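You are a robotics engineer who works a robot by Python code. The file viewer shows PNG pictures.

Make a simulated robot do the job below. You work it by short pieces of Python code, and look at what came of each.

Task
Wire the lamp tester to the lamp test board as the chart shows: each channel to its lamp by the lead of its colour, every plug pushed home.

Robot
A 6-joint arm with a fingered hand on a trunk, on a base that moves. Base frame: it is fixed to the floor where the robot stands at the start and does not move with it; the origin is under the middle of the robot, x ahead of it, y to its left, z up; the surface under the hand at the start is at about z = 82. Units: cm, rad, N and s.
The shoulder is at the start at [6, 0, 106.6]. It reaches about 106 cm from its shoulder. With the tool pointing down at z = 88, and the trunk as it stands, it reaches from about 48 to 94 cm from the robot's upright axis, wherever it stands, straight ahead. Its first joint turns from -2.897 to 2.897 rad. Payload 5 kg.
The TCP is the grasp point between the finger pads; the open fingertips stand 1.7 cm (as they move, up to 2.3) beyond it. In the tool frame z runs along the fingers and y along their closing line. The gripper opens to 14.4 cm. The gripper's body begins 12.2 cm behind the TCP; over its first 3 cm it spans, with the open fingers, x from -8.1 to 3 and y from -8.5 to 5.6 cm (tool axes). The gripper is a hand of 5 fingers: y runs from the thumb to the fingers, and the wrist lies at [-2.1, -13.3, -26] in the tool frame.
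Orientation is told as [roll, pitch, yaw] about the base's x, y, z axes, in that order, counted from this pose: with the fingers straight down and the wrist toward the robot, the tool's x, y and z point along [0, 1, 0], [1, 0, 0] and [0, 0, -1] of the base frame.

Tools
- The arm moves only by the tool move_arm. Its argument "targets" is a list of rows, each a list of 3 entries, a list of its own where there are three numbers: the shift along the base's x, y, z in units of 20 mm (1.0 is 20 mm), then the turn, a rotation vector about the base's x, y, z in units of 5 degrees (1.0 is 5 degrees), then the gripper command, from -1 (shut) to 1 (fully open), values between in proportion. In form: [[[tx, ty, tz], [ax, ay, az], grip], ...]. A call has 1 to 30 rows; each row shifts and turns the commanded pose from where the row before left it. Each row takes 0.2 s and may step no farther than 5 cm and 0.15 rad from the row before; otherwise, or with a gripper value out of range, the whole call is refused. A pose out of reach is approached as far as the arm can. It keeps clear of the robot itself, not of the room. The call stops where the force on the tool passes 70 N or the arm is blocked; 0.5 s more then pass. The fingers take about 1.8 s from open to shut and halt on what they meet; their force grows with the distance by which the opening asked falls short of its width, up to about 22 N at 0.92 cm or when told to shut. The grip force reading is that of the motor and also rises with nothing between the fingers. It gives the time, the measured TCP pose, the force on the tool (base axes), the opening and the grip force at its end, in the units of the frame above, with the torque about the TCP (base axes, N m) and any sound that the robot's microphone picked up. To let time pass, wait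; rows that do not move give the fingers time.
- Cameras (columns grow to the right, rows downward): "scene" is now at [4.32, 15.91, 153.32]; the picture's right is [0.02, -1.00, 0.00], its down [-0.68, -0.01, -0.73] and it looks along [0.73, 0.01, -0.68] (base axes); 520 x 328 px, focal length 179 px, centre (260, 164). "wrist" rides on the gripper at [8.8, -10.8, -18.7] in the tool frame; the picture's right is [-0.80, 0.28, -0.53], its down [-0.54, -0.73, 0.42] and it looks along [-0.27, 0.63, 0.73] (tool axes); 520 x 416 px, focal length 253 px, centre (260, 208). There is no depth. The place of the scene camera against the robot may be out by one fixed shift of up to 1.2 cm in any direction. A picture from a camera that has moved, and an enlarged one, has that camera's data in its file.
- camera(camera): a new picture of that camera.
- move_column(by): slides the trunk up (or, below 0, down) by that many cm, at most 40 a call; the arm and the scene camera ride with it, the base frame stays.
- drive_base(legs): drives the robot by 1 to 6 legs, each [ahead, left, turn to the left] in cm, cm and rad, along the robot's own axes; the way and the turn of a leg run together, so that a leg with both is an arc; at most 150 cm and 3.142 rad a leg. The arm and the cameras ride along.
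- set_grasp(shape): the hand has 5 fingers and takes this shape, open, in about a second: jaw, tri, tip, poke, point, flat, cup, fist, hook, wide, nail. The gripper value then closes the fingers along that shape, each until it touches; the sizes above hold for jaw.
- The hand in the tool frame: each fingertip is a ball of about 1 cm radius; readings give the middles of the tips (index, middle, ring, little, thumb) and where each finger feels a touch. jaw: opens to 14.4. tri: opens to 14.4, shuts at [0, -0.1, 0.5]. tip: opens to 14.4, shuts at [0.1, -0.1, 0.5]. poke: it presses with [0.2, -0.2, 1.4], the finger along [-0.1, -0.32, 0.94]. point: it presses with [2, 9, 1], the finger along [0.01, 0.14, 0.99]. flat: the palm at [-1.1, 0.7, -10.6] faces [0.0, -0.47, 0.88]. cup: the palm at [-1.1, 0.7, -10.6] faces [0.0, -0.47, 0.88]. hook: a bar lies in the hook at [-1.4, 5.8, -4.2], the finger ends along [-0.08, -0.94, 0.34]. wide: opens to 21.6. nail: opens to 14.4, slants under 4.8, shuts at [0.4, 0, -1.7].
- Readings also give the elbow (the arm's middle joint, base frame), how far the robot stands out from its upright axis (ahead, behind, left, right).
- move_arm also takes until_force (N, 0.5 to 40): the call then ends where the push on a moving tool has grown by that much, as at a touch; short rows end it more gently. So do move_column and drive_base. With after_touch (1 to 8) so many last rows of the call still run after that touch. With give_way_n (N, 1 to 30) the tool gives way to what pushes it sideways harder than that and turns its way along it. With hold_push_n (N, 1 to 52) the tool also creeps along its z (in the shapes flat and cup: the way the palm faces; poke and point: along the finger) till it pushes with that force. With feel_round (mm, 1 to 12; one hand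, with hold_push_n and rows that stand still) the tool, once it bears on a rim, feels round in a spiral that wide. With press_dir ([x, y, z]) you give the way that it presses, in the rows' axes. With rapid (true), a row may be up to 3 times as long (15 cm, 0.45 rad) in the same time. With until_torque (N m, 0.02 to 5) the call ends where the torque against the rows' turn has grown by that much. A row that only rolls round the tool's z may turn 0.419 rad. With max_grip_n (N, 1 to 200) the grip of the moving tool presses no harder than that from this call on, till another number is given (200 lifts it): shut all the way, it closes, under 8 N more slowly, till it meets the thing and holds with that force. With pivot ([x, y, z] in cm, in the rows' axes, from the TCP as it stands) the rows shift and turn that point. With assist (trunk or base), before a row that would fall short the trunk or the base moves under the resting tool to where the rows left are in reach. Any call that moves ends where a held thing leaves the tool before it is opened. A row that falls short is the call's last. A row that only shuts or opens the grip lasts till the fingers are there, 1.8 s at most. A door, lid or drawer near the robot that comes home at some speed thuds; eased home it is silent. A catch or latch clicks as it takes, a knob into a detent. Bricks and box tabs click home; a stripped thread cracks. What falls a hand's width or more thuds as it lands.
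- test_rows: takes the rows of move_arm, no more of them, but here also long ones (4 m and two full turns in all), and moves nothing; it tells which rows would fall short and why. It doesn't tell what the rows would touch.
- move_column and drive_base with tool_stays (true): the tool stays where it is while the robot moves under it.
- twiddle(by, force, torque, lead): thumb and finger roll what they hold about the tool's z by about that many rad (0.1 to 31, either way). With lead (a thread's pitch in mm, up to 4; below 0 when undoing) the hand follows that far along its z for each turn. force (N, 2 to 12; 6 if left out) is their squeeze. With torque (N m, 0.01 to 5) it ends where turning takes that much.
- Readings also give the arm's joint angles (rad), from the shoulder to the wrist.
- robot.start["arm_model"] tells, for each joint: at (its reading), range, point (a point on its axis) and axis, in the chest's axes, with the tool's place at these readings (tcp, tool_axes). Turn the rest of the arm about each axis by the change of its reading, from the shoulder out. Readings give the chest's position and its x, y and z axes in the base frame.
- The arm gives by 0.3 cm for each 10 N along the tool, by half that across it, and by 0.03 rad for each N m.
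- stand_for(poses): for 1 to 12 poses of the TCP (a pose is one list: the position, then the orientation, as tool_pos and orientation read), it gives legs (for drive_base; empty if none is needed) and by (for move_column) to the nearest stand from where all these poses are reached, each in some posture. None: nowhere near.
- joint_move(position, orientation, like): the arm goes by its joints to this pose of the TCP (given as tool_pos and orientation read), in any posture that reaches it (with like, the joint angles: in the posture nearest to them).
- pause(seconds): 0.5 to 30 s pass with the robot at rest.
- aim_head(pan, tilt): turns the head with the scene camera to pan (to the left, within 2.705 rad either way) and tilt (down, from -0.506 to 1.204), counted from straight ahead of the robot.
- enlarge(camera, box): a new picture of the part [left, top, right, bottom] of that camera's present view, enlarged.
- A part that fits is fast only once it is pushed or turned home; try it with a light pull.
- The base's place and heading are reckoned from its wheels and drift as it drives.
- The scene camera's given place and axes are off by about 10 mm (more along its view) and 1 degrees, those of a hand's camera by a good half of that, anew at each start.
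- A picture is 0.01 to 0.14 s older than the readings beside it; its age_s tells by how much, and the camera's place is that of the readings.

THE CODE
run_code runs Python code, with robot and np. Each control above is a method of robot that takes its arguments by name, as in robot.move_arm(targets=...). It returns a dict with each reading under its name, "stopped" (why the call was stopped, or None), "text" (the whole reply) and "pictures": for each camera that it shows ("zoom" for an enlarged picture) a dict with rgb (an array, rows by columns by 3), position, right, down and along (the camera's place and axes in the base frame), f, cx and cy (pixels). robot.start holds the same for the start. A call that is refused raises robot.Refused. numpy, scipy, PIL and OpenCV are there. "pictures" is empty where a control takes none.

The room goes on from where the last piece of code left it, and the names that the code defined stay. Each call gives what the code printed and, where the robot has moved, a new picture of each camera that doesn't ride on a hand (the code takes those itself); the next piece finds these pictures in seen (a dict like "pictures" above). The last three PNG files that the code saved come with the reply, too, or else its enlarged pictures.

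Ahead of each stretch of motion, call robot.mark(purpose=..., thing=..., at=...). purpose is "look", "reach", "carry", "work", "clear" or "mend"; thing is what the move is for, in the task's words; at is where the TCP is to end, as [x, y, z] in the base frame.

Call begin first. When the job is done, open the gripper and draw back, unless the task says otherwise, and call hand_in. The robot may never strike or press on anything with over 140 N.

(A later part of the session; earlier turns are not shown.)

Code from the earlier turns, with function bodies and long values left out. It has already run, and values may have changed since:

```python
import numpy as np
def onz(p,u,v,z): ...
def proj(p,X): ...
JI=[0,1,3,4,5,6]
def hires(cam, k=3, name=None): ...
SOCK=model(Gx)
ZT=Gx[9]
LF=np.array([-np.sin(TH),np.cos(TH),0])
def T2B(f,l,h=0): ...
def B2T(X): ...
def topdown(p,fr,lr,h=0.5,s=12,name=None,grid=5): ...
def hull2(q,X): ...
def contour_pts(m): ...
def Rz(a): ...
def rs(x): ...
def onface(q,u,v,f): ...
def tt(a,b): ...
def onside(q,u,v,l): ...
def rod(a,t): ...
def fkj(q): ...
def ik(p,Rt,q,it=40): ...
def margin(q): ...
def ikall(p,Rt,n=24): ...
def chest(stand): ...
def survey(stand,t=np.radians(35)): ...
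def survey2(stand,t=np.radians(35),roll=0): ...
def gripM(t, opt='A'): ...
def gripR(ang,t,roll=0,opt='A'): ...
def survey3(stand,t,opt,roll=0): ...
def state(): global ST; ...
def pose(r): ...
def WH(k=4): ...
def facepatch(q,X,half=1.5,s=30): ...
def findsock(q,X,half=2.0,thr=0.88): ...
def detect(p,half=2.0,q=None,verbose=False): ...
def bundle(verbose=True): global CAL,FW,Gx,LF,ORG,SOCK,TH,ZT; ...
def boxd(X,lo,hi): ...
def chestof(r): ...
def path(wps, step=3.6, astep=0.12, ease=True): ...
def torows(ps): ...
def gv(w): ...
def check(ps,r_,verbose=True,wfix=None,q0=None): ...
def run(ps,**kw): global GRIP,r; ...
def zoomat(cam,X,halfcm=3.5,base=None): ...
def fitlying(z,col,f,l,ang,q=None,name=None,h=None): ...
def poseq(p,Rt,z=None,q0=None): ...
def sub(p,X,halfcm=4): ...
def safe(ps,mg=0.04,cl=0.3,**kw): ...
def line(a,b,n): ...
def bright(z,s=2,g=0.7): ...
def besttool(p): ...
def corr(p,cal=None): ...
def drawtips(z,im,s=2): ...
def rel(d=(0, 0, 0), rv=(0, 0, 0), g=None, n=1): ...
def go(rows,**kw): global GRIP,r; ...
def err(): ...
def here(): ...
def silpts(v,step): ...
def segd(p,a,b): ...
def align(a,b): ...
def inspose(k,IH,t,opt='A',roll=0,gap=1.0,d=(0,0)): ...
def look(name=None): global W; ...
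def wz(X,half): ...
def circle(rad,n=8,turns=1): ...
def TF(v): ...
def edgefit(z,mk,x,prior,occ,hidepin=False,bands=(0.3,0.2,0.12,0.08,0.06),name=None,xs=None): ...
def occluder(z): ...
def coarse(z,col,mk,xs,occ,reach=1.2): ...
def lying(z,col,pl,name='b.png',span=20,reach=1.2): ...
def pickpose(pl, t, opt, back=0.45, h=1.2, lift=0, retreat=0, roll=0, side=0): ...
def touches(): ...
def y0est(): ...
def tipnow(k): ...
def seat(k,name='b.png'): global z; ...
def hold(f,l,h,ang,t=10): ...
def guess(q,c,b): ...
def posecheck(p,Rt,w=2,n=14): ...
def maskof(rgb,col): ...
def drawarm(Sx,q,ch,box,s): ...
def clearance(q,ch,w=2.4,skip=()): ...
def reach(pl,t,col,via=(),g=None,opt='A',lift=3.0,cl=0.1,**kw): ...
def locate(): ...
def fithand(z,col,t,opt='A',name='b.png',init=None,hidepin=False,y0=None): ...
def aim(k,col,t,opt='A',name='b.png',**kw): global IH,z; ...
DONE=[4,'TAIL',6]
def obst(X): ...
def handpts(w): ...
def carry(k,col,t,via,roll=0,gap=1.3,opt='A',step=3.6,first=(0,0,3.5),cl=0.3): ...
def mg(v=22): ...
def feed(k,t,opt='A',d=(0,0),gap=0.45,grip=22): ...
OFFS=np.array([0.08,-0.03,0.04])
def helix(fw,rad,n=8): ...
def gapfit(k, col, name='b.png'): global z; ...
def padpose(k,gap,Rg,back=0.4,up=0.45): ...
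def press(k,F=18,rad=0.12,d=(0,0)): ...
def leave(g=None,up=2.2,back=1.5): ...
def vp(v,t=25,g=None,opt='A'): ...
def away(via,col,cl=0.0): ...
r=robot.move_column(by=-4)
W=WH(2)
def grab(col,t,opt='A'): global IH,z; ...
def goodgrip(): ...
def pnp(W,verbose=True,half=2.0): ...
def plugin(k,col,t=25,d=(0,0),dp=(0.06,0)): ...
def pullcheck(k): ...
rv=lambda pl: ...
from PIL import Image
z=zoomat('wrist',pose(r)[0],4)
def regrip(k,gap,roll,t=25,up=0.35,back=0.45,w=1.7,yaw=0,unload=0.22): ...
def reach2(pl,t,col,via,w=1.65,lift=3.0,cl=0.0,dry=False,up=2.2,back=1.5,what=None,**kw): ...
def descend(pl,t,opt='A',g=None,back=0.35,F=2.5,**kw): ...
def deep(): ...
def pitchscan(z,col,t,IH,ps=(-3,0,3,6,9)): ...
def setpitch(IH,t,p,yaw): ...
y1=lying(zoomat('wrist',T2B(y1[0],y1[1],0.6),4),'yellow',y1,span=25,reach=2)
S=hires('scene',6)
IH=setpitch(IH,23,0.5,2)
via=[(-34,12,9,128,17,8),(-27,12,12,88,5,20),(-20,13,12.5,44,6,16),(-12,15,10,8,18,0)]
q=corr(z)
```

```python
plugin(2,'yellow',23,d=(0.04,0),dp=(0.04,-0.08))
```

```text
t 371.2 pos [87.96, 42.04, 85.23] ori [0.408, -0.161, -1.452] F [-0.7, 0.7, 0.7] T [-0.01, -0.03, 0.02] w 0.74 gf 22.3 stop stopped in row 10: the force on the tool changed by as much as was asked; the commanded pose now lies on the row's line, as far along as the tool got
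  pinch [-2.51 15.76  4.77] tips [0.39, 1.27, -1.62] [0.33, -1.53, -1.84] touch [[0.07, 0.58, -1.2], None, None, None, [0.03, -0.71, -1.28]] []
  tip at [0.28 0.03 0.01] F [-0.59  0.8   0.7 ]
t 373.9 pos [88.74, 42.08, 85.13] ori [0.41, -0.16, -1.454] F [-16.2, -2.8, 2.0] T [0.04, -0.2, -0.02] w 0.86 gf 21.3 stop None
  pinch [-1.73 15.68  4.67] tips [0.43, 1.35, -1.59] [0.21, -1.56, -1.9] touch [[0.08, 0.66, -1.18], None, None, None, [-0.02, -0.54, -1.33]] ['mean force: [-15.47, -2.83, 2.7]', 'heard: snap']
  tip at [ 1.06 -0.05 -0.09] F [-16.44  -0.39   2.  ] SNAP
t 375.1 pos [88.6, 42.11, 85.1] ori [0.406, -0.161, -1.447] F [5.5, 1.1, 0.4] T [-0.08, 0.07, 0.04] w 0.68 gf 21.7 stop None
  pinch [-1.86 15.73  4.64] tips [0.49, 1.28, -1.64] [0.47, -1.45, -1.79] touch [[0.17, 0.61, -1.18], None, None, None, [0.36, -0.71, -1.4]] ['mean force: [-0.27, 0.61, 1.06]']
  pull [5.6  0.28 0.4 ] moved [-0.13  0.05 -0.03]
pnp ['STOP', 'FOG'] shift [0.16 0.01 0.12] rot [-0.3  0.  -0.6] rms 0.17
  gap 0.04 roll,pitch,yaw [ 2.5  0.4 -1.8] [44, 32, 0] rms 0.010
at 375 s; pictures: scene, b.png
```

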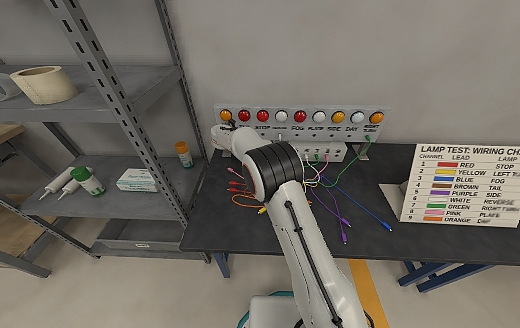

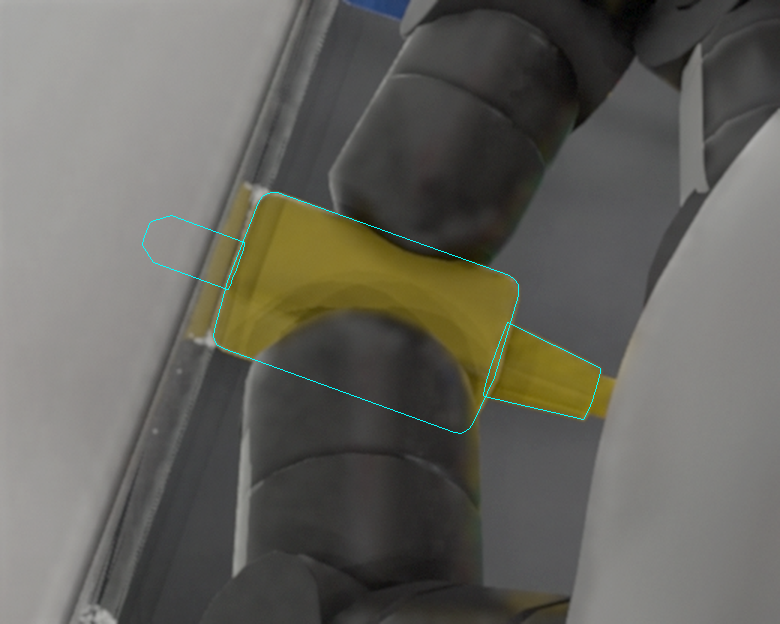

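```python
print(DONE)
for pl in [(-21.3,30.2,88),(-17.2,30.3,88),(-8.5,33,50)]:
  for t,ro in ((24,0),(24,-5),(24,8),(18,0),(18,6)):
    print(pl,t,ro);posecheck(*pickpose(pl,t,'A',roll=ro))
```

```text
[4, 'TAIL', 6, 7, 'RIGHT', 8, 3, 'REVERSE', 2]
(-21.3, 30.2, 88) 24 0
    [-0.45  0.21  2.23  3.14  0.06 -2.53] margin -0.27 [(3.7, 'table', 'ipip'), (3.8, 'table', 'tmcp'), (5.1, 'table', 'pe')]
    [-0.45  0.21  2.23 -3.11  0.06 -2.56] margin -0.25 [(3.7, 'table', 'ipip'), (3.8, 'table', 'tmcp'), (5.2, 'table', 'pe')]
    [-0.45  0.21  2.23  0.05 -0.06  0.62] margin 0.34 [(3.7, 'table', 'ipip'), (3.8, 'table', 'tmcp'), (5.2, 'table', 'pe')]
(-21.3, 30.2, 88) 24 -5
    [-0.47  0.21  2.28 -2.93  0.21 -2.83] margin -0.07 [(3.3, 'table', 'tmcp'), (4.3, 'table', 'ipip'), (5.3, 'table', 'pe')]
    [-0.47  0.21  2.28  0.31 -0.21  0.42] margin 0.29 [(3.3, 'table', 'tmcp'), (4.3, 'table', 'ipip'), (5.3, 'table', 'pe')]
(-21.3, 30.2, 88) 24 8
    [-0.42  0.24  2.14  0.44  0.17  0.13] margin 0.43 [(2.8, 'table', 'ipip'), (4.6, 'table', 'tmcp'), (4.8, 'table', 'pe')]
    [-0.42  0.24  2.14 -2.61 -0.17 -2.92] margin 0.08 [(2.8, 'table', 'ipip'), (4.6, 'table', 'tmcp'), (4.8, 'table', 'pe')]
(-21.3, 30.2, 88) 18 0
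    [-0.5   0.21  2.19 -1.27  0.12  1.82] margin 0.38 [(3.9, 'table', 'ipip'), (4.1, 'table', 'tmcp'), (6.2, 'table', 'pe')]
    [-0.5   0.21  2.19  1.94 -0.12 -1.26] margin 0.38 [(3.9, 'table', 'ipip'), (4.1, 'table', 'tmcp'), (6.2, 'table', 'pe')]
(-21.3, 30.2, 88) 18 6
    [-0.47  0.24  2.12 -0.29  0.21  0.8 ] margin 0.45 [(3.2, 'table', 'ipip'), (4.7, 'table', 'tmcp'), (5.9, 'table', 'pe')]
    [-0.47  0.24  2.12  2.96 -0.21 -2.23] margin -0.09 [(3.2, 'table', 'ipip'), (4.7, 'table', 'tmcp'), (5.9, 'table', 'pe')]
(-17.2, 30.3, 88) 24 0
    [-0.41  0.3   2.11  2.24  0.04 -1.65] margin 0.45 [(3.7, 'table', 'ipip'), (3.8, 'table', 'tmcp'), (5.1, 'table', 'pe')]
    [-0.41  0.3   2.11  2.18  0.04 -1.59] margin 0.46 [(3.7, 'table', 'ipip'), (3.8, 'table', 'tmcp'), (5.2, 'table', 'pe')]
    [-0.41  0.3   2.11 -0.95 -0.04  1.58] margin 0.46 [(3.7, 'table', 'ipip'), (3.8, 'table', 'tmcp'), (5.2, 'table', 'pe')]
    [-0.41  0.3   2.11 -0.89 -0.04  1.52] margin 0.45 [(3.7, 'table', 'ipip'), (3.8, 'table', 'tmcp'), (5.1, 'table', 'pe')]
(-17.2, 30.3, 88) 24 -5
    [-0.43  0.29  2.17 -3.07  0.17 -2.7 ] margin -0.21 [(3.3, 'table', 'tmcp'), (4.3, 'table', 'ipip'), (5.3, 'table', 'pe')]
    [-0.43  0.29  2.17  0.15 -0.17  0.53] margin 0.40 [(3.3, 'table', 'tmcp'), (4.3, 'table', 'ipip'), (5.3, 'table', 'pe')]
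(-17.2, 30.3, 88) 24 8
    [-0.38  0.33  2.01  0.42  0.23  0.1 ] margin 0.55 [(2.8, 'table', 'ipip'), (4.6, 'table', 'tmcp'), (4.8, 'table', 'pe')]
    [-0.38  0.33  2.01 -2.6  -0.22 -2.93] margin 0.07 [(2.8, 'table', 'ipip'), (4.6, 'table', 'tmcp'), (4.8, 'table', 'pe')]
(-17.2, 30.3, 88) 18 0
    [-0.46  0.3   2.07 -0.86  0.12  1.38] margin 0.49 [(3.9, 'table', 'ipip'), (4.1, 'table', 'tmcp'), (6.2, 'table', 'pe')]
    [-0.46  0.3   2.07  2.33 -0.11 -1.7 ] margin 0.49 [(3.9, 'table', 'ipip'), (4.1, 'table', 'tmcp'), (6.2, 'table', 'pe')]
(-17.2, 30.3, 88) 18 6
    [-0.43  0.32  2.   -0.16  0.24  0.62] margin 0.57 [(3.2, 'table', 'ipip'), (4.7, 'table', 'tmcp'), (5.9, 'table', 'pe')]
    [-0.43  0.32  2.    3.11 -0.24 -2.39] margin -0.24 [(3.2, 'table', 'ipip'), (4.7, 'table', 'tmcp'), (5.9, 'table', 'pe')]
(-8.5, 33, 50) 24 0
    [-0.61  0.53  1.75 -1.29  0.69  2.15] margin 0.82 [(3.7, 'table', 'ipip'), (3.8, 'table', 'tmcp'), (4.4, 'tester', 'ipip')]
    [-0.61  0.53  1.75  2.21 -0.69 -0.63] margin 0.65 [(3.7, 'table', 'ipip'), (3.8, 'table', 'tmcp'), (4.4, 'tester', 'ipip')]
(-8.5, 33, 50) 24 -5
    [-0.64  0.54  1.77 -1.45  0.76  2.27] margin 0.74 [(3.3, 'table', 'tmcp'), (4.3, 'table', 'ipip'), (4.7, 'tester', 'ipip')]
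    [-0.64  0.54  1.77  2.08 -0.76 -0.48] margin 0.78 [(3.3, 'table', 'tmcp'), (4.3, 'table', 'ipip'), (4.7, 'tester', 'ipip')]
(-8.5, 33, 50) 24 8
    [-0.56  0.52  1.71 -0.98  0.63  1.91] margin 0.85 [(2.8, 'table', 'ipip'), (3.9, 'tester', 'ipip'), (4.6, 'table', 'tmcp')]
    [-0.56  0.52  1.71  2.49 -0.63 -0.91] margin 0.38 [(2.8, 'table', 'ipip'), (3.9, 'tester', 'ipip'), (4.6, 'table', 'tmcp')]
(-8.5, 33, 50) 18 0
    [-0.62  0.56  1.66 -1.17  0.81  1.92] margin 0.91 [(3.9, 'table', 'ipip'), (4.1, 'table', 'tmcp'), (4.3, 'tester', 'ipip')]
    [-0.62  0.56  1.66  2.4  -0.81 -0.8 ] margin 0.47 [(3.9, 'table', 'ipip'), (4.1, 'table', 'tmcp'), (4.3, 'tester', 'ipip')]
(-8.5, 33, 50) 18 6
    [-0.58  0.56  1.63 -0.97  0.78  1.76] margin 0.94 [(3.2, 'table', 'ipip'), (3.9, 'tester', 'ipip'), (4.7, 'table', 'tmcp')]
    [-0.58  0.56  1.63  2.57 -0.78 -0.98] margin 0.29 [(3.2, 'table', 'ipip'), (3.9, 'tester', 'ipip'), (4.7, 'table', 'tmcp')]
at 375 s; pictures: none, as the robot has not moved
```

```python
print(r['text'][:1500])
o,Rc=chestof(r)
IHn=setpitch(dict(IH,C=np.array([0.55,-0.05,-1.1])),24,0,0)
cases={'redlo':(pickpose((-21.3,30.2,88),23,'A',roll=-4),[-.45,.2,0,2.2,0,.3,.6]),'redup':(pickpose((-17.2,30.3,88),23,'A'),[-.45,.2,0,2.2,0,.3,.6]),
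 'orange':(pickpose((-27,-2,-80),23,'A'),[-.2,.4,0,1.7,-.7,1.8,2.7]),'yel':(pickpose((-30.7,16,130),23,'A'),[0,.1,0,2.3,.6,1,-1.7]),
 'purple':(pickpose((-40.5,-13.5,175),23,'A'),[.6,.4,0,1.9,-.1,1.8,-2.6]),'blue2rev':(pickpose((-36,-30.5,30),-5,'A'),[.5,-.1,0,2.4,-1.2,.5,1.4]),
 's1':(inspose(1,IHn,24,roll=-9,gap=-.95),[-.6,.8,0,1.2,-1.4,1.6,2.1]),'s5':(inspose(5,IHn,24,roll=5,gap=-.95),[-.2,.6,0,1.4,-1.1,1.2,2.1]),'s9':(inspose(9,IHn,24,roll=18,gap=-.95),[.2,.6,0,1.4,-.8,1,1.8]),
 'LEFT':(inspose('LEFT',IHn,24,roll=8,gap=-.95),[-.6,.8,0,1,-1.1,1.6,2.1]),'DAY':(inspose('DAY',IHn,24,roll=8,gap=-.95),[.2,.6,0,1.3,-.8,1.1,1.8])}
for dz in (0,-7,-14):
    print('dz',dz)
    for k,((Pp,Rp),q0) in cases.items():
        o2=o+[0,0,dz];q,ok=ik(Rc.T@(Pp-o2),Rc.T@Rp,np.array(q0,float))
        print('  ',k,ok,q[JI].round(2),'%.2f'%margin(q),[c for c in clearance(q,(o2,Rc),1.5) if c[2] in('fore','wrist','fl','fl2','cam')][:2])
```

```text
clock: 375.1
tool_pos: [88.6, 42.11, 85.1]
orientation: [0.406, -0.161, -1.447]
contact_force: [5.5, 1.1, 0.4]
mean force: [-0.27, 0.61, 1.06]
wrist_torque: [-0.08, 0.07, 0.04]
gripper_width: 0.68
grasp_force: 21.7
shape: nail
fingertips: [[0.49, 1.28, -1.64], [-1.16, -0.35, -8.33], [-3.55, -0.52, -9.45], [-5.26, -0.83, -10.11], [0.47, -1.45, -1.79]]
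touch: [[0.17, 0.61, -1.18], -, -, -, [0.36, -0.71, -1.4]]
joint angles: [-0.504, 0.806, 0.0, 1.241, -1.398, 1.628, 2.058]
elbow: [44.12, 33.59, 121.49]
joints allow a turn about the tool's z of: [1.745, -1.92]
trunk travel left (down, up): [-40.6, 18.4]
robot x, y, heading: [15.87, 15.44, 0.158]
stands out: [78.1, 31.9, 38.3, 31.9]
chest position: [15.81, 15.65, 99.69]
chest axes: [[0.9877, 0.1562, -0.0018], [-0.1562, 0.9877, -0.0013], [0.0015, 0.0016, 1.0]]
head pan, tilt: [0.016, 0.752]
dz 0
   redlo True [-0.48  0.21  2.26  0.43 -0.17  0.28] 0.30 [(9.7, 'table', 'fl'), (12.7, 'table', 'fl2')]
   redup False [-0.42  0.3   2.11 -0.62 -0.01  1.23] 0.46 [(10.2, 'table', 'fl'), (13.4, 'table', 'fl2')]
   orange True [-0.21  0.57  1.68 -0.92  1.94  2.79] 0.21 [(10.3, 'table', 'fl'), (12.7, 'lamp', 'wrist')]
   yel True [ 0.06  0.16  2.29  0.91  0.9  -1.75] 0.27 [(10.2, 'table', 'fl'), (13.4, 'table', 'fl2')]
   purple True [ 0.59  0.42  1.91 -0.15  1.77 -2.65] 0.35 [(5.8, 'chart', 'wrist'), (8.5, 'chart', 'fl2')]
   blue2rev True [ 0.61 -0.02  2.41 -1.2   0.43  1.27] 0.16 [(12.7, 'table', 'fl'), (13.6, 'chart', 'fl')]
   s1 True [-0.57  0.88  1.12 -1.41  1.7   2.02] 0.98 [(1.1, 'lamp', 'cam'), (4.0, 'board', 'cam')]
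   s5 True [-0.19  0.55  1.58 -1.12  1.09  2.12] 0.89 [(1.3, 'lamp', 'cam'), (4.0, 'board', 'cam')]
   s9 True [ 0.26  0.55  1.54 -0.62  0.78  1.6 ] 1.03 [(1.9, 'lamp', 'cam'), (4.0, 'board', 'cam')]
   LEFT False [-0.61  1.38 -0.1  -1.44  2.26  1.39] -0.13 [(5.2, 'board', 'cam'), (6.1, 'lamp', 'fl')]
   DAY True [ 0.25  0.63  1.22 -0.82  1.02  1.49] 1.19 [(4.3, 'lamp', 'fl'), (4.9, 'board', 'cam')]
dz -7
   redlo True [-0.48  0.06  2.22 -0.86  0.08  1.44] 0.34 [(9.7, 'table', 'fl'), (12.7, 'table', 'fl2')]
   redup True [-0.42  0.17  2.06  0.01  0.19  0.5 ] 0.50 [(10.2, 'table', 'fl'), (13.4, 'table', 'fl2')]
   orange True [-0.21  0.47  1.63 -1.03  2.14  2.65] 0.36 [(10.2, 'table', 'fl'), (12.7, 'lamp', 'wrist')]
   yel True [ 0.06  0.02  2.25  0.72  1.01 -1.55] 0.32 [(10.2, 'table', 'fl'), (13.4, 'table', 'fl2')]
   purple True [ 0.59  0.31  1.87 -0.25  1.96 -2.69] 0.31 [(5.8, 'chart', 'wrist'), (8.5, 'chart', 'fl2')]
   blue2rev True [ 0.61 -0.16  2.34 -0.88  0.58  0.84] 0.22 [(12.7, 'table', 'fl'), (13.6, 'chart', 'fl')]
   s1 True [-0.57  0.81  1.06 -1.45  1.8   1.88] 1.03 [(1.1, 'lamp', 'cam'), (4.0, 'board', 'cam')]
   s5 True [-0.19  0.47  1.52 -1.09  1.21  1.96] 1.05 [(1.3, 'lamp', 'cam'), (4.0, 'board', 'cam')]
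   s9 True [ 0.26  0.48  1.46 -0.61  0.94  1.47] 1.10 [(1.9, 'lamp', 'cam'), (4.0, 'board', 'cam')]
   LEFT False [-0.61  1.25 -0.01 -1.44  2.3   1.36] -0.05 [(5.2, 'board', 'cam'), (6.8, 'shelf', 'wrist')]
   DAY True [ 0.25  0.6   1.09 -0.82  1.19  1.34] 1.06 [(4.3, 'lamp', 'fl'), (4.9, 'board', 'cam')]
dz -14
   redlo True [-0.48 -0.05  2.15 -0.3   0.28  0.78] 0.42 [(9.7, 'table', 'fl'), (12.7, 'table', 'fl2')]
   redup True [-0.42  0.08  1.99 -0.07  0.39  0.48] 0.58 [(10.2, 'table', 'fl'), (13.4, 'table', 'fl2')]
   orange True [-0.21  0.4   1.56 -1.19  2.38  2.45] 0.49 [(10.2, 'table', 'fl'), (12.7, 'lamp', 'wrist')]
   yel True [ 0.06 -0.09  2.17  0.57  1.15 -1.4 ] 0.40 [(10.2, 'table', 'fl'), (13.4, 'table', 'fl2')]
   purple True [ 0.59  0.23  1.8  -0.37  2.18 -2.75] 0.25 [(5.8, 'chart', 'wrist'), (8.5, 'chart', 'fl2')]
   blue2rev True [ 0.61 -0.25  2.24 -0.75  0.76  0.58] 0.32 [(12.7, 'table', 'fl'), (13.6, 'chart', 'fl')]
   s1 True [-0.57  0.77  0.95 -1.51  1.93  1.7 ] 0.92 [(1.1, 'lamp', 'cam'), (4.0, 'board', 'cam')]
   s5 True [-0.19  0.42  1.42 -1.09  1.35  1.8 ] 1.15 [(1.3, 'lamp', 'cam'), (4.0, 'board', 'cam')]
   s9 True [ 0.26  0.43  1.35 -0.62  1.11  1.35] 1.21 [(1.9, 'lamp', 'cam'), (4.0, 'board', 'cam')]
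   LEFT False [-0.61  1.11  0.1  -1.41  2.31  1.37] 0.06 [(5.7, 'board', 'cam'), (6.3, 'lamp', 'cam')]
   DAY True [ 0.25  0.62  0.9  -0.84  1.38  1.18] 0.86 [(4.3, 'lamp', 'fl'), (4.9, 'board', 'cam')]
at 375 s; pictures: none, as the robot has not moved
```

```python
cases['pinkB']=(pickpose((-8.5,33,50),23,'A'),[-.45,.4,0,1.8,-1,.5,1.8])
cases['STOP']=(inspose('STOP',IHn,24,roll=8,gap=-.95),[-.3,.6,0,1.3,-1.1,1.2,2.0])
cases['PLATE']=(inspose('PLATE',IHn,24,roll=8,gap=-.95),[.2,.6,0,1.3,-.8,1.1,1.8])
cases['redlo']=(cases['redlo'][0],[-.2,.1,0,2.3,1,.4,-.8]);cases['redup']=(cases['redup'][0],[-.2,.1,0,2.3,1,.4,-.8])
for dl,dz in ((0,-14),(12,-10),(18,0),(18,-10),(25,-10)):
    print('dl',dl,'dz',dz)
    for k in ('redlo','redup','pinkB','yel','s1','STOP','LEFT','PLATE','orange','s9','s5','purple','DAY'):
        (Pp,Rp),q0=cases[k]
        o2=o+[0,0,dz]+LF*dl;q,ok=ik(Rc.T@(Pp-o2),Rc.T@Rp,np.array(q0,float))
        print('  ',k,ok,q[JI].round(2),'%.2f'%margin(q),[c for c in clearance(q,(o2,Rc),1.5) if c[2] in('fore','wrist')][:1])
Sg=corr(S) if False else S
for px in [(680,833),(540,750),(620,790)]:
    u=np.array(px)*S['rgb'].shape[1]/1560
    print(px,B2T(onz(S,*u,0.0)),B2T(onz(S,*u,ZT)))
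```

```text
dl 0 dz -14
   redlo True [-0.48 -0.05  2.15 -0.3   0.28  0.78] 0.42 [(15.9, 'table', 'wrist')]
   redup True [-0.42  0.08  1.99 -0.07  0.39  0.48] 0.58 [(16.9, 'table', 'wrist')]
   pinkB True [-0.61  0.36  1.62 -1.04  0.92  1.69] 0.95 [(16.7, 'shelf', 'wrist')]
   yel True [ 0.06 -0.09  2.17  0.57  1.15 -1.4 ] 0.40 [(16.9, 'table', 'wrist')]
   s1 True [-0.57  0.77  0.95 -1.51  1.93  1.7 ] 0.92 [(10.5, 'lamp', 'wrist')]
   STOP True [-0.4   0.83  0.54 -1.29  2.    1.41] 0.51 [(10.5, 'lamp', 'wrist')]
   LEFT False [-0.61  1.11  0.1  -1.41  2.31  1.37] 0.06 [(7.9, 'shelf', 'wrist')]
   PLATE True [-0.02  0.54  1.02 -0.99  1.5   1.41] 0.98 [(10.5, 'lamp', 'wrist')]
   orange True [-0.21  0.4   1.56 -1.19  2.38  2.45] 0.49 [(12.7, 'lamp', 'wrist')]
   s9 True [ 0.26  0.43  1.35 -0.62  1.11  1.35] 1.21 [(11.2, 'lamp', 'wrist')]
   s5 True [-0.19  0.42  1.42 -1.09  1.35  1.8 ] 1.15 [(10.8, 'lamp', 'wrist')]
   purple True [ 0.59  0.23  1.8  -0.37  2.18 -2.75] 0.25 [(5.8, 'chart', 'wrist')]
   DAY True [ 0.25  0.62  0.9  -0.84  1.38  1.18] 0.86 [(10.5, 'lamp', 'wrist')]
dl 12 dz -10
   redlo True [-0.18 -0.1   2.31  0.84  0.24 -0.54] 0.25 [(15.9, 'table', 'wrist')]
   redup True [-0.15  0.03  2.14  0.59  0.35 -0.34] 0.42 [(16.9, 'table', 'wrist')]
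   pinkB True [-0.41  0.24  1.88 -1.04  0.65  1.75] 0.68 [(16.7, 'shelf', 'wrist')]
   yel True [ 0.35  0.03  2.15  0.49  1.31 -1.73] 0.42 [(16.9, 'table', 'wrist')]
   s1 True [-0.41  0.6   1.34 -1.4   1.59  1.92] 1.08 [(10.5, 'lamp', 'wrist')]
   STOP True [-0.23  0.6   1.02 -1.08  1.59  1.6 ] 0.99 [(10.5, 'lamp', 'wrist')]
   LEFT True [-0.47  0.93  0.46 -1.31  2.03  1.46] 0.43 [(4.3, 'shelf', 'wrist')]
   PLATE True [ 0.17  0.56  1.08 -0.87  1.29  1.36] 1.05 [(10.5, 'lamp', 'wrist')]
   orange True [-0.    0.4   1.66 -1.14  2.1   2.48] 0.53 [(12.7, 'lamp', 'wrist')]
   s9 True [ 0.44  0.58  1.23 -0.51  1.03  1.17] 1.20 [(11.3, 'lamp', 'wrist')]
   s5 True [ 0.02  0.42  1.53 -1.02  1.1   1.78] 1.04 [(10.8, 'lamp', 'wrist')]
   purple True [ 0.77  0.46  1.57 -0.52  2.26 -2.95] 0.05 [(5.8, 'chart', 'wrist')]
   DAY True [ 0.42  0.78  0.74 -0.73  1.3   1.04] 0.70 [(10.5, 'lamp', 'wrist')]
dl 18 dz 0
   redlo True [-0.01  0.1   2.4   1.91  0.36 -1.82] 0.16 [(15.9, 'table', 'wrist')]
   redup True [-0.01  0.21  2.23  1.47  0.33 -1.35] 0.33 [(16.9, 'table', 'wrist')]
   pinkB True [-0.3   0.35  2.02 -1.42  0.42  2.21] 0.54 [(16.7, 'shelf', 'wrist')]
   yel True [ 0.48  0.27  2.15  0.57  1.21 -1.98] 0.42 [(16.9, 'table', 'wrist')]
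   s1 True [-0.32  0.65  1.51 -1.4   1.35  2.17] 0.83 [(10.5, 'lamp', 'wrist')]
   STOP True [-0.14  0.59  1.28 -1.01  1.26  1.8 ] 1.20 [(10.5, 'lamp', 'wrist')]
   LEFT True [-0.39  0.75  1.02 -1.1   1.55  1.84] 0.99 [(4.3, 'shelf', 'wrist')]
   PLATE True [ 0.26  0.63  1.21 -0.82  1.02  1.48] 1.18 [(10.5, 'lamp', 'wrist')]
   orange True [ 0.11  0.54  1.72 -1.04  1.79  2.64] 0.36 [(12.7, 'lamp', 'wrist')]
   s9 True [ 0.53  0.74  1.22 -0.43  0.83  1.16] 1.19 [(11.2, 'lamp', 'wrist')]
   s5 True [ 0.12  0.53  1.61 -1.06  0.85  1.96] 0.95 [(10.8, 'lamp', 'wrist')]
   purple True [ 0.84  0.7   1.46 -0.47  2.09 -2.94] 0.06 [(5.8, 'chart', 'wrist')]
   DAY True [ 0.5   0.88  0.81 -0.65  1.07  1.1 ] 0.77 [(10.5, 'lamp', 'wrist')]
dl 18 dz -10
   redlo True [-0.01 -0.11  2.33  0.98  0.37 -0.86] 0.24 [(15.9, 'table', 'wrist')]
   redup True [-0.01  0.02  2.16  0.73  0.45 -0.63] 0.41 [(16.9, 'table', 'wrist')]
   pinkB True [-0.3   0.19  1.95 -0.99  0.55  1.67] 0.61 [(16.7, 'shelf', 'wrist')]
   yel True [ 0.48  0.09  2.07  0.41  1.41 -1.84] 0.49 [(16.9, 'table', 'wrist')]
   s1 True [-0.32  0.53  1.44 -1.39  1.48  1.94] 1.06 [(10.5, 'lamp', 'wrist')]
   STOP True [-0.14  0.56  1.09 -1.03  1.49  1.57] 1.05 [(10.5, 'lamp', 'wrist')]
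   LEFT True [-0.39  0.76  0.77 -1.19  1.82  1.58] 0.73 [(4.3, 'shelf', 'wrist')]
   PLATE True [ 0.27  0.61  1.01 -0.82  1.26  1.26] 0.97 [(10.5, 'lamp', 'wrist')]
   orange True [ 0.11  0.41  1.65 -1.17  2.04  2.42] 0.58 [(12.7, 'lamp', 'wrist')]
   s9 True [ 0.53  0.67  1.08 -0.47  1.07  1.04] 1.05 [(11.2, 'lamp', 'wrist')]
   s5 True [ 0.12  0.43  1.51 -0.97  1.03  1.71] 1.05 [(10.8, 'lamp', 'wrist')]
   purple True [ 0.84  0.58  1.38 -0.66  2.4  -3.09] -0.09 [(5.8, 'chart', 'wrist')]
   DAY True [ 0.5   0.98  0.37 -0.72  1.45  0.85] 0.34 [(10.5, 'lamp', 'wrist')]
dl 25 dz -10
   redlo True [ 0.19 -0.1   2.31  0.99  0.54 -1.09] 0.25 [(15.9, 'table', 'wrist')]
   redup True [ 0.17  0.03  2.14  0.78  0.58 -0.87] 0.42 [(16.9, 'table', 'wrist')]
   pinkB True [-0.15  0.15  2.01 -0.87  0.43  1.51] 0.56 [(16.7, 'shelf', 'wrist')]
   yel True [ 0.62  0.18  1.96  0.31  1.53 -1.95] 0.61 [(16.9, 'table', 'wrist')]
   s1 True [-0.2   0.48  1.51 -1.37  1.35  1.95] 1.05 [(10.5, 'lamp', 'wrist')]
   STOP True [-0.03  0.53  1.13 -0.98  1.4   1.52] 1.09 [(10.5, 'lamp', 'wrist')]
   LEFT True [-0.3   0.64  0.95 -1.12  1.66  1.61] 0.92 [(4.3, 'shelf', 'wrist')]
   PLATE True [ 0.37  0.7   0.87 -0.76  1.27  1.13] 0.83 [(10.5, 'lamp', 'wrist')]
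   orange True [ 0.23  0.44  1.61 -1.2   1.98  2.35] 0.65 [(12.7, 'lamp', 'wrist')]
   s9 True [ 0.61  0.83  0.83 -0.44  1.18  0.88] 0.79 [(11.3, 'lamp', 'wrist')]
   s5 True [ 0.24  0.46  1.46 -0.91  0.96  1.6 ] 1.10 [(10.8, 'lamp', 'wrist')]
   purple True [ 0.91  0.75  1.11 -0.89  2.65 -3.34] -0.33 [(5.8, 'chart', 'wrist')]
   DAY False [ 0.58  1.24 -0.07 -0.71  1.64  0.66] -0.10 [(12.1, 'lamp', 'wrist')]
(680, 833) [-36.4   40.27 -82.13] [-57.18  26.43   0.  ]
(540, 750) [-18.31  80.3  -82.13] [-49.24  44.01   0.  ]
(620, 790) [-27.42  56.83 -82.13] [-53.24  33.7    0.  ]
at 375 s; pictures: none, as the robot has not moved
```

```python
p1=(-40.6,-13.4,175)
via=[(-12,16,12,12,16,4),(-19,12,14,50,5,18),(-27,4,14,100,8,18),(-35,-6,10,145,17,7)]
reach2(p1,23,'purple',via,dry=True)
reach2(p1,23,'purple',via)
p1=lying(zoomat('wrist',T2B(p1[0],p1[1],0.6),4),'purple',p1,span=25,reach=2)
S=hires('scene',6);topdown(S,(-50,8),(-45,45),s=14,name='s.png')
```

```text
rows 29 ik True margin 0.34 maxdq 0.27 min|q6| 1.02 end [ 0.59  0.37  1.9  -0.19  1.84 -2.67] clear [(0.3, 'plug', 'itip'), (0.5, 'plug', 'ttip'), (0.6, 'plug', 'idip'), (0.9, 'plug', 'imid')]
rows 29 ik True margin 0.34 maxdq 0.27 min|q6| 1.02 end [ 0.59  0.37  1.9  -0.19  1.84 -2.67] clear [(0.3, 'plug', 'itip'), (0.5, 'plug', 'ttip'), (0.6, 'plug', 'idip'), (0.9, 'plug', 'imid')]
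t 382.7 pos [54.25, 7.63, 84.85] ori [0.402, -0.003, 1.633] F [0.1, -0.2, 0.8] T [0.03, 0.01, 0.01] w 1.83 gf 0.2 stop None
  table frame [-40.62 -13.65   2.72] miss [-0.14 -0.31  0.23] [3. 1. 2.] q [0.593, 0.365, 0.0, 1.902, -0.197, 1.855, -2.674]
pnp: no sockets
purple lies at [-41.24 -13.58] angle 176.9 [61, 0, 34] rms 0.015
at 383 s; pictures: scene, a.png, b.png, s.png
```

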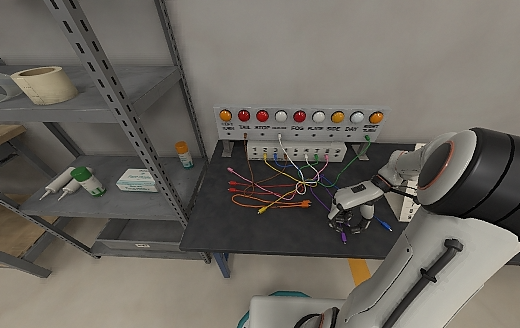

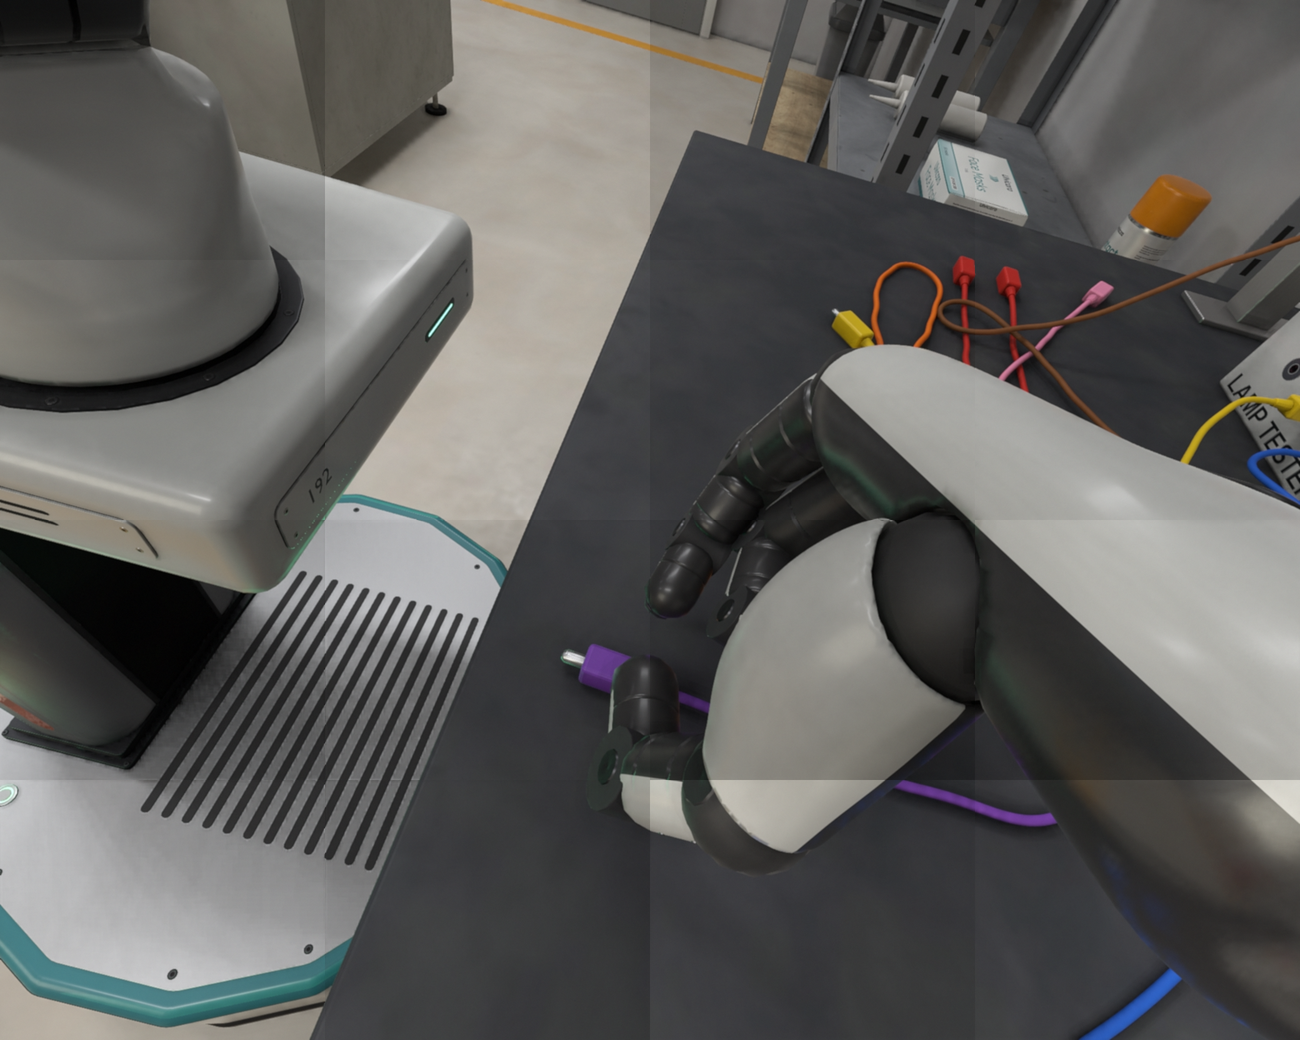

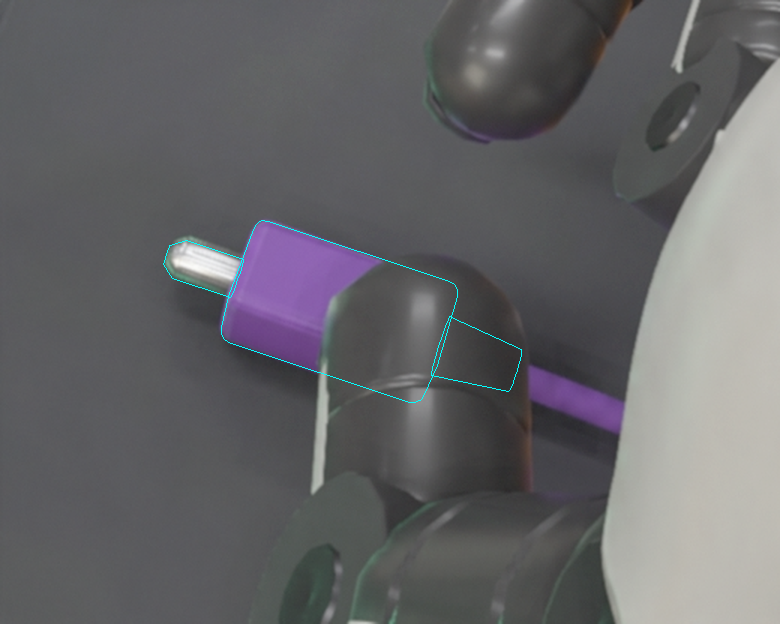

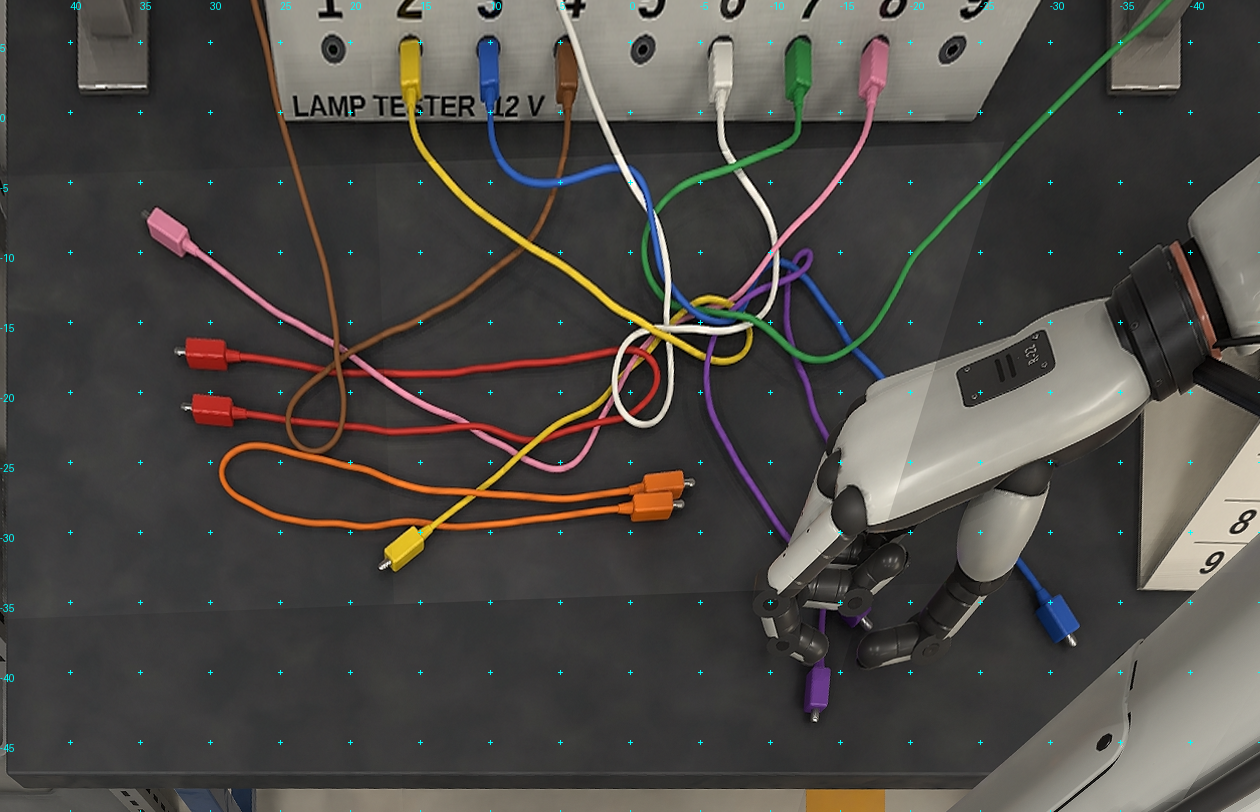

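```python
zs=zoomat('scene',T2B(-14,-6,1),14);Image.fromarray(zs['rgb']).resize((1560,984),Image.LANCZOS).save('a.png')
zs2=zoomat('scene',T2B(-4,2,6),12);Image.fromarray(zs2['rgb']).resize((1560,984),Image.LANCZOS).save('b.png')
```

```text
at 383 s; pictures: a.png, b.png
```

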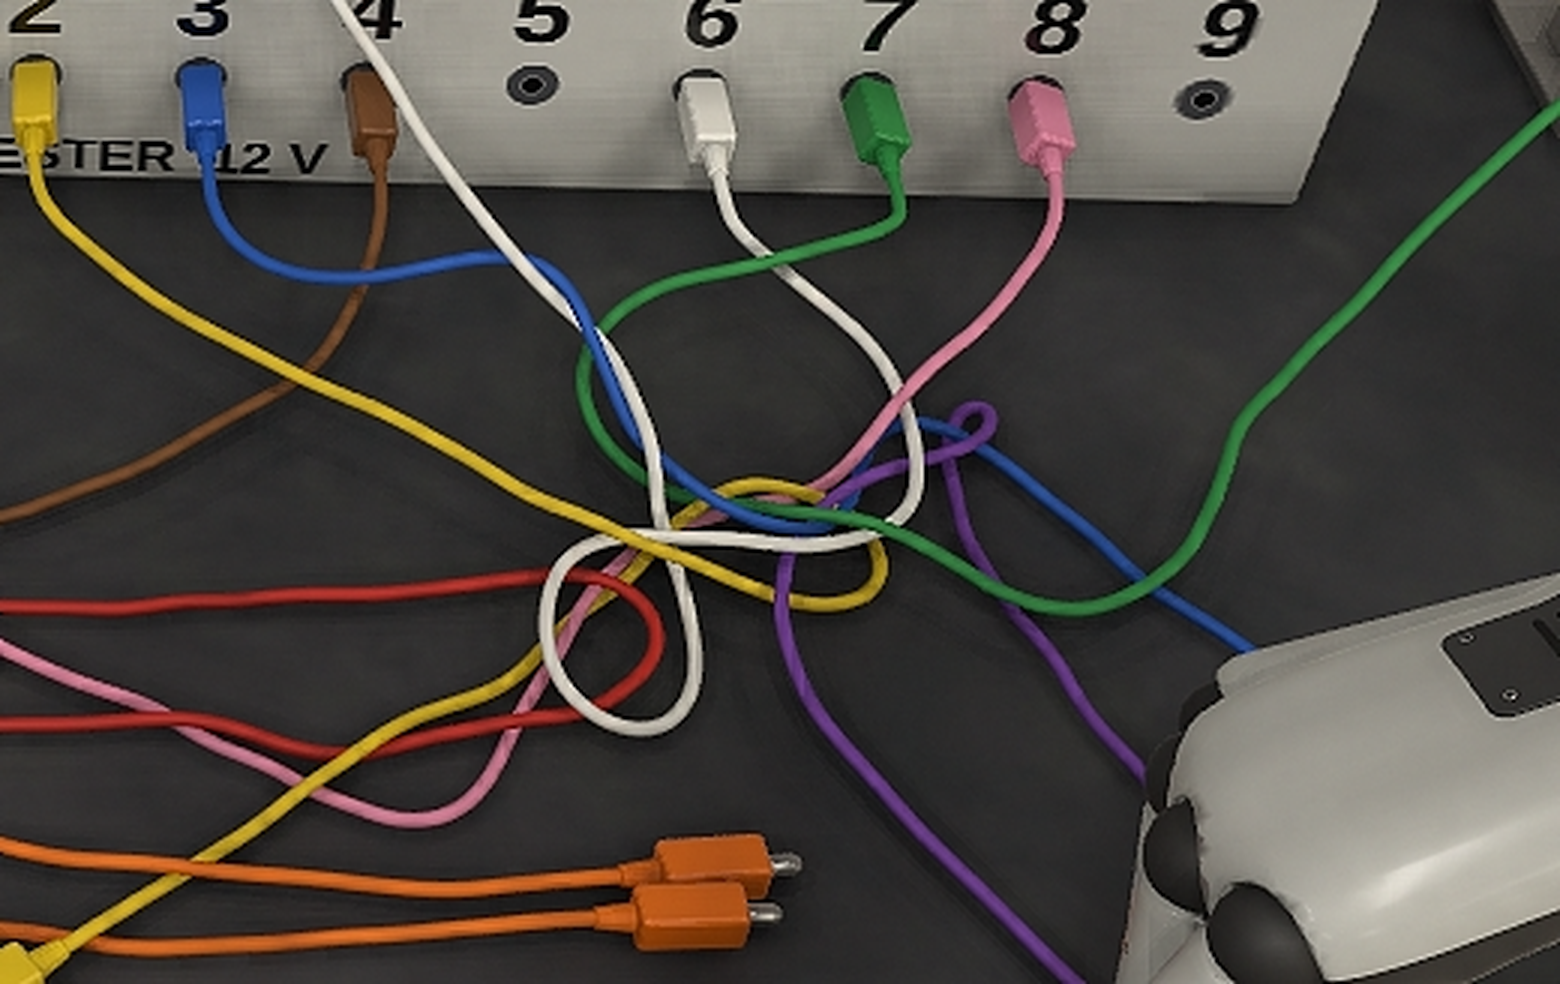

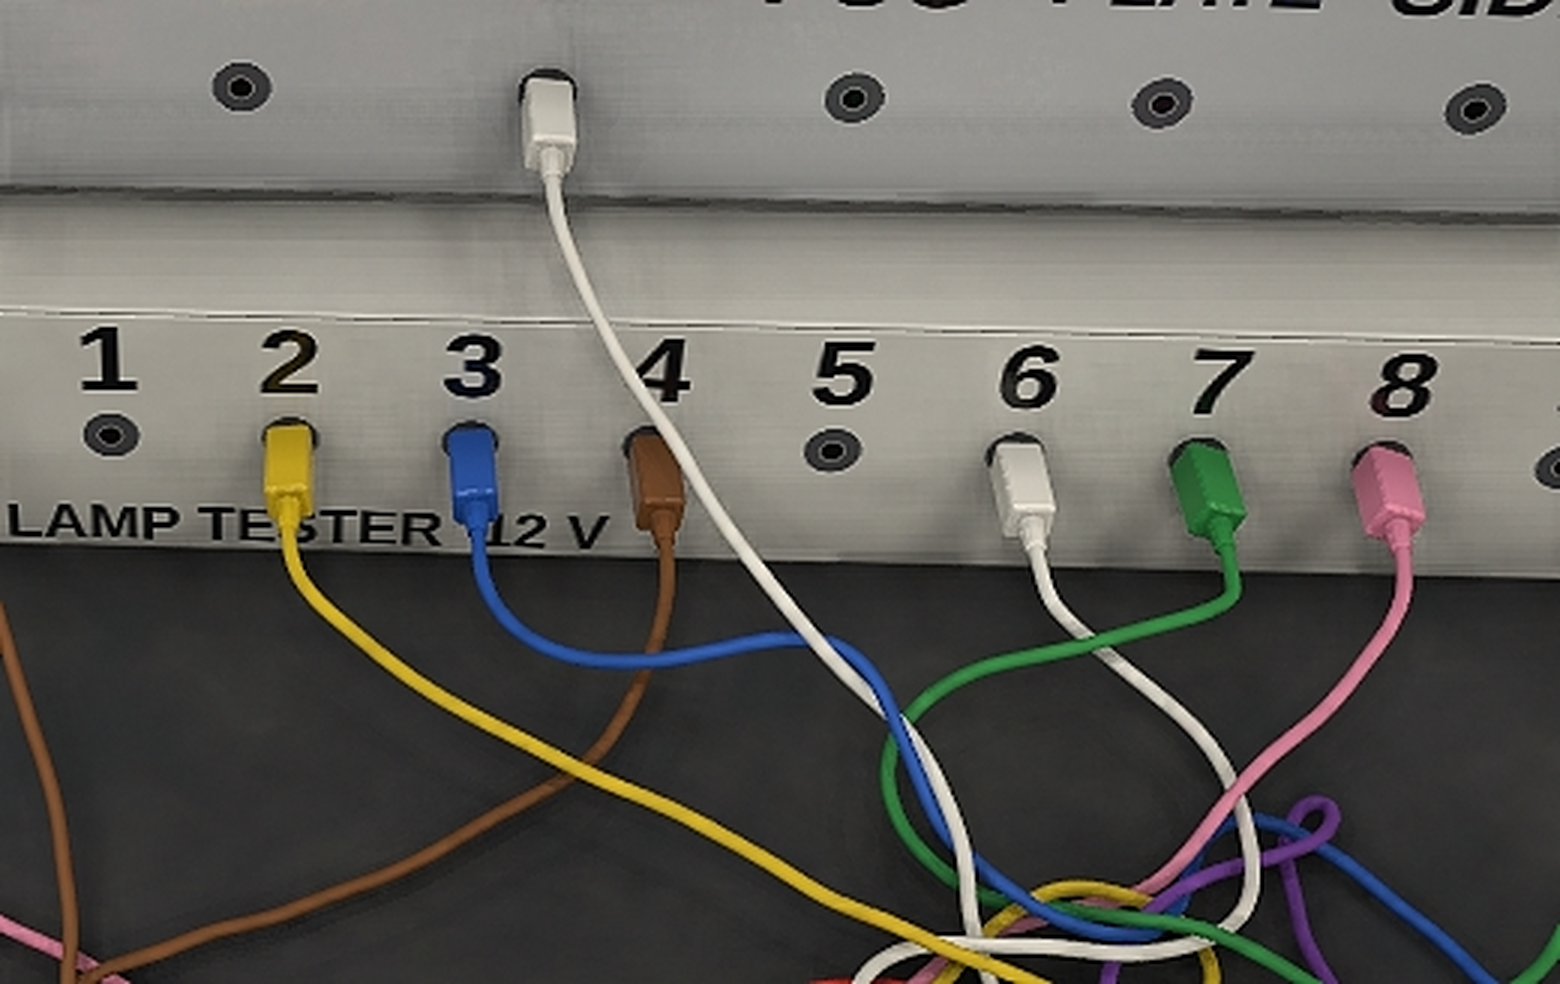

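```python
o,Rc=chestof(r);q0=np.array(r['joint angles'],float)
for a in (195,200,205,210,218):
  for t,ro in ((25,0),(25,5),(30,5),(30,10)):
    Pp,Rp=pickpose((-35.6,-15.8,a),t,'A',roll=ro,h=1.6)
    q,ok=ik(Rc.T@(Pp-o),Rc.T@Rp,q0);print(a,t,ro,q[JI].round(2),'%.2f'%margin(q),[c for c in clearance(q,(o,Rc),2) if c[1]=='chart'][:1],[c for c in clearance(q,(o,Rc),2) if c[1]=='table' and c[2][0] in 'mrl'][:1])
print(r['text'].split('joints allow')[1][:80])
```

```text
195 25 0 [ 0.46  0.59  1.64 -0.43  2.01 -2.87] 0.13 [(5.8, 'chart', 'wrist')] [(2.1, 'table', 'rpip')]
195 25 5 [ 0.43  0.54  1.69 -0.41  1.91 -2.78] 0.23 [(7.7, 'chart', 'wrist')] [(1.9, 'table', 'rpip')]
195 30 5 [ 0.41  0.6   1.63 -0.48  1.99 -2.75] 0.25 [(8.1, 'chart', 'wrist')] [(1.4, 'table', 'rpip')]
195 30 10 [ 0.39  0.56  1.67 -0.47  1.9  -2.65] 0.35 [(9.8, 'chart', 'wrist')] [(1.2, 'table', 'rpip')]
200 25 0 [ 0.43  0.59  1.64 -0.48  2.02 -2.93] 0.08 [(7.3, 'chart', 'wrist')] [(2.1, 'table', 'rpip')]
200 25 5 [ 0.4   0.54  1.69 -0.46  1.92 -2.83] 0.17 [(9.0, 'chart', 'wrist')] [(1.9, 'table', 'rpip')]
200 30 5 [ 0.39  0.59  1.64 -0.52  2.   -2.8 ] 0.20 [(9.7, 'chart', 'wrist')] [(1.4, 'table', 'rpip')]
200 30 10 [ 0.36  0.55  1.68 -0.51  1.91 -2.7 ] 0.30 [(11.3, 'chart', 'wrist')] [(1.2, 'table', 'rpip')]
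205 25 0 [ 0.4   0.59  1.64 -0.52  2.04 -2.98] 0.02 [(8.8, 'chart', 'wrist')] [(2.1, 'table', 'rpip')]
205 25 5 [ 0.38  0.54  1.69 -0.5   1.93 -2.88] 0.12 [(10.5, 'chart', 'wrist')] [(1.9, 'table', 'rpip')]
205 30 5 [ 0.36  0.59  1.64 -0.57  2.01 -2.85] 0.15 [(11.3, 'chart', 'wrist')] [(1.4, 'table', 'rpip')]
205 30 10 [ 0.33  0.55  1.69 -0.55  1.91 -2.75] 0.25 [(12.8, 'chart', 'wrist')] [(1.2, 'table', 'rpip')]
210 25 0 [ 0.37  0.59  1.64 -0.57  2.04 -3.03] -0.03 [(10.4, 'chart', 'wrist')] [(2.1, 'table', 'rpip')]
210 25 5 [ 0.35  0.54  1.7  -0.54  1.94 -2.93] 0.07 [(11.9, 'chart', 'wrist')] [(1.9, 'table', 'rpip')]
210 30 5 [ 0.33  0.59  1.65 -0.61  2.01 -2.9 ] 0.10 [(12.9, 'chart', 'wrist')] [(1.4, 'table', 'rpip')]
210 30 10 [ 0.31  0.54  1.7  -0.58  1.91 -2.8 ] 0.21 [(14.4, 'chart', 'wrist')] [(1.2, 'table', 'rpip')]
218 25 0 [ 0.33  0.58  1.66 -0.63  2.05 -3.11] -0.10 [(11.8, 'chart', 'cam')] [(2.1, 'table', 'rpip')]
218 25 5 [ 0.31  0.53  1.71 -0.6   1.93 -3.01] -0.00 [(13.6, 'chart', 'cam')] [(1.9, 'table', 'rpip')]
218 30 5 [ 0.28  0.57  1.67 -0.66  2.   -2.97] 0.03 [(14.1, 'chart', 'cam')] [(1.4, 'table', 'rpip')]
218 30 10 [ 0.26  0.52  1.73 -0.64  1.89 -2.86] 0.14 [(15.9, 'chart', 'cam')] [(1.2, 'table', 'rpip')]
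 a turn about the tool's z of: [5.585, -0.349]
trunk travel left (down, up): [-4
at 383 s; pictures: none, as the robot has not moved
```

```python
p2=(-35.6,-15.8,218);g=gv(2.0)
H1=pickpose((p2[0],p2[1],208),28,'A',roll=5,lift=2.8)
ps=path([here(),(*H1,g)],astep=0.135);safe(ps,wfix=2)
robot.mark(purpose='reach',thing='plug of the purple lead',at=pickpose((p2[0],p2[1],208),28,'A',roll=5,h=1.6)[0].tolist())
run(ps);look('a.png')
p2=lying(zoomat('wrist',T2B(p2[0],p2[1],0.6),4),'purple',p2,span=25,reach=1.5)
topdown(W,(-46,-26),(-26,-4),s=50,name='td.png')
```

```text
rows 6 ik True margin 0.08 maxdq 0.08 min|q6| 1.86 end [ 0.35  0.53  1.65 -0.6   2.05 -2.92] clear [(3.6, 'table', 'idip'), (4.0, 'table', 'rpip'), (4.1, 'table', 'lpip'), (4.4, 'table', 'rdip')]
t 385.1 pos [59.34, 6.52, 84.42] ori [0.494, 0.089, 2.206] F [-0.3, -0.5, 0.1] T [0.02, 0.01, -0.04] w 1.83 gf 0.0 stop None
  table frame [-35.75 -15.5    2.29] miss [-0.26  0.35 -0.04] [-5.  3. -1.] q [0.344, 0.531, 0.0, 1.665, -0.593, 2.035, -2.911]
pnp: no sockets
purple lies at [-35.22 -15.53] angle 217.1 [9, 30, 14] rms 0.023
at 385 s; pictures: scene, a.png, b.png, td.png
```

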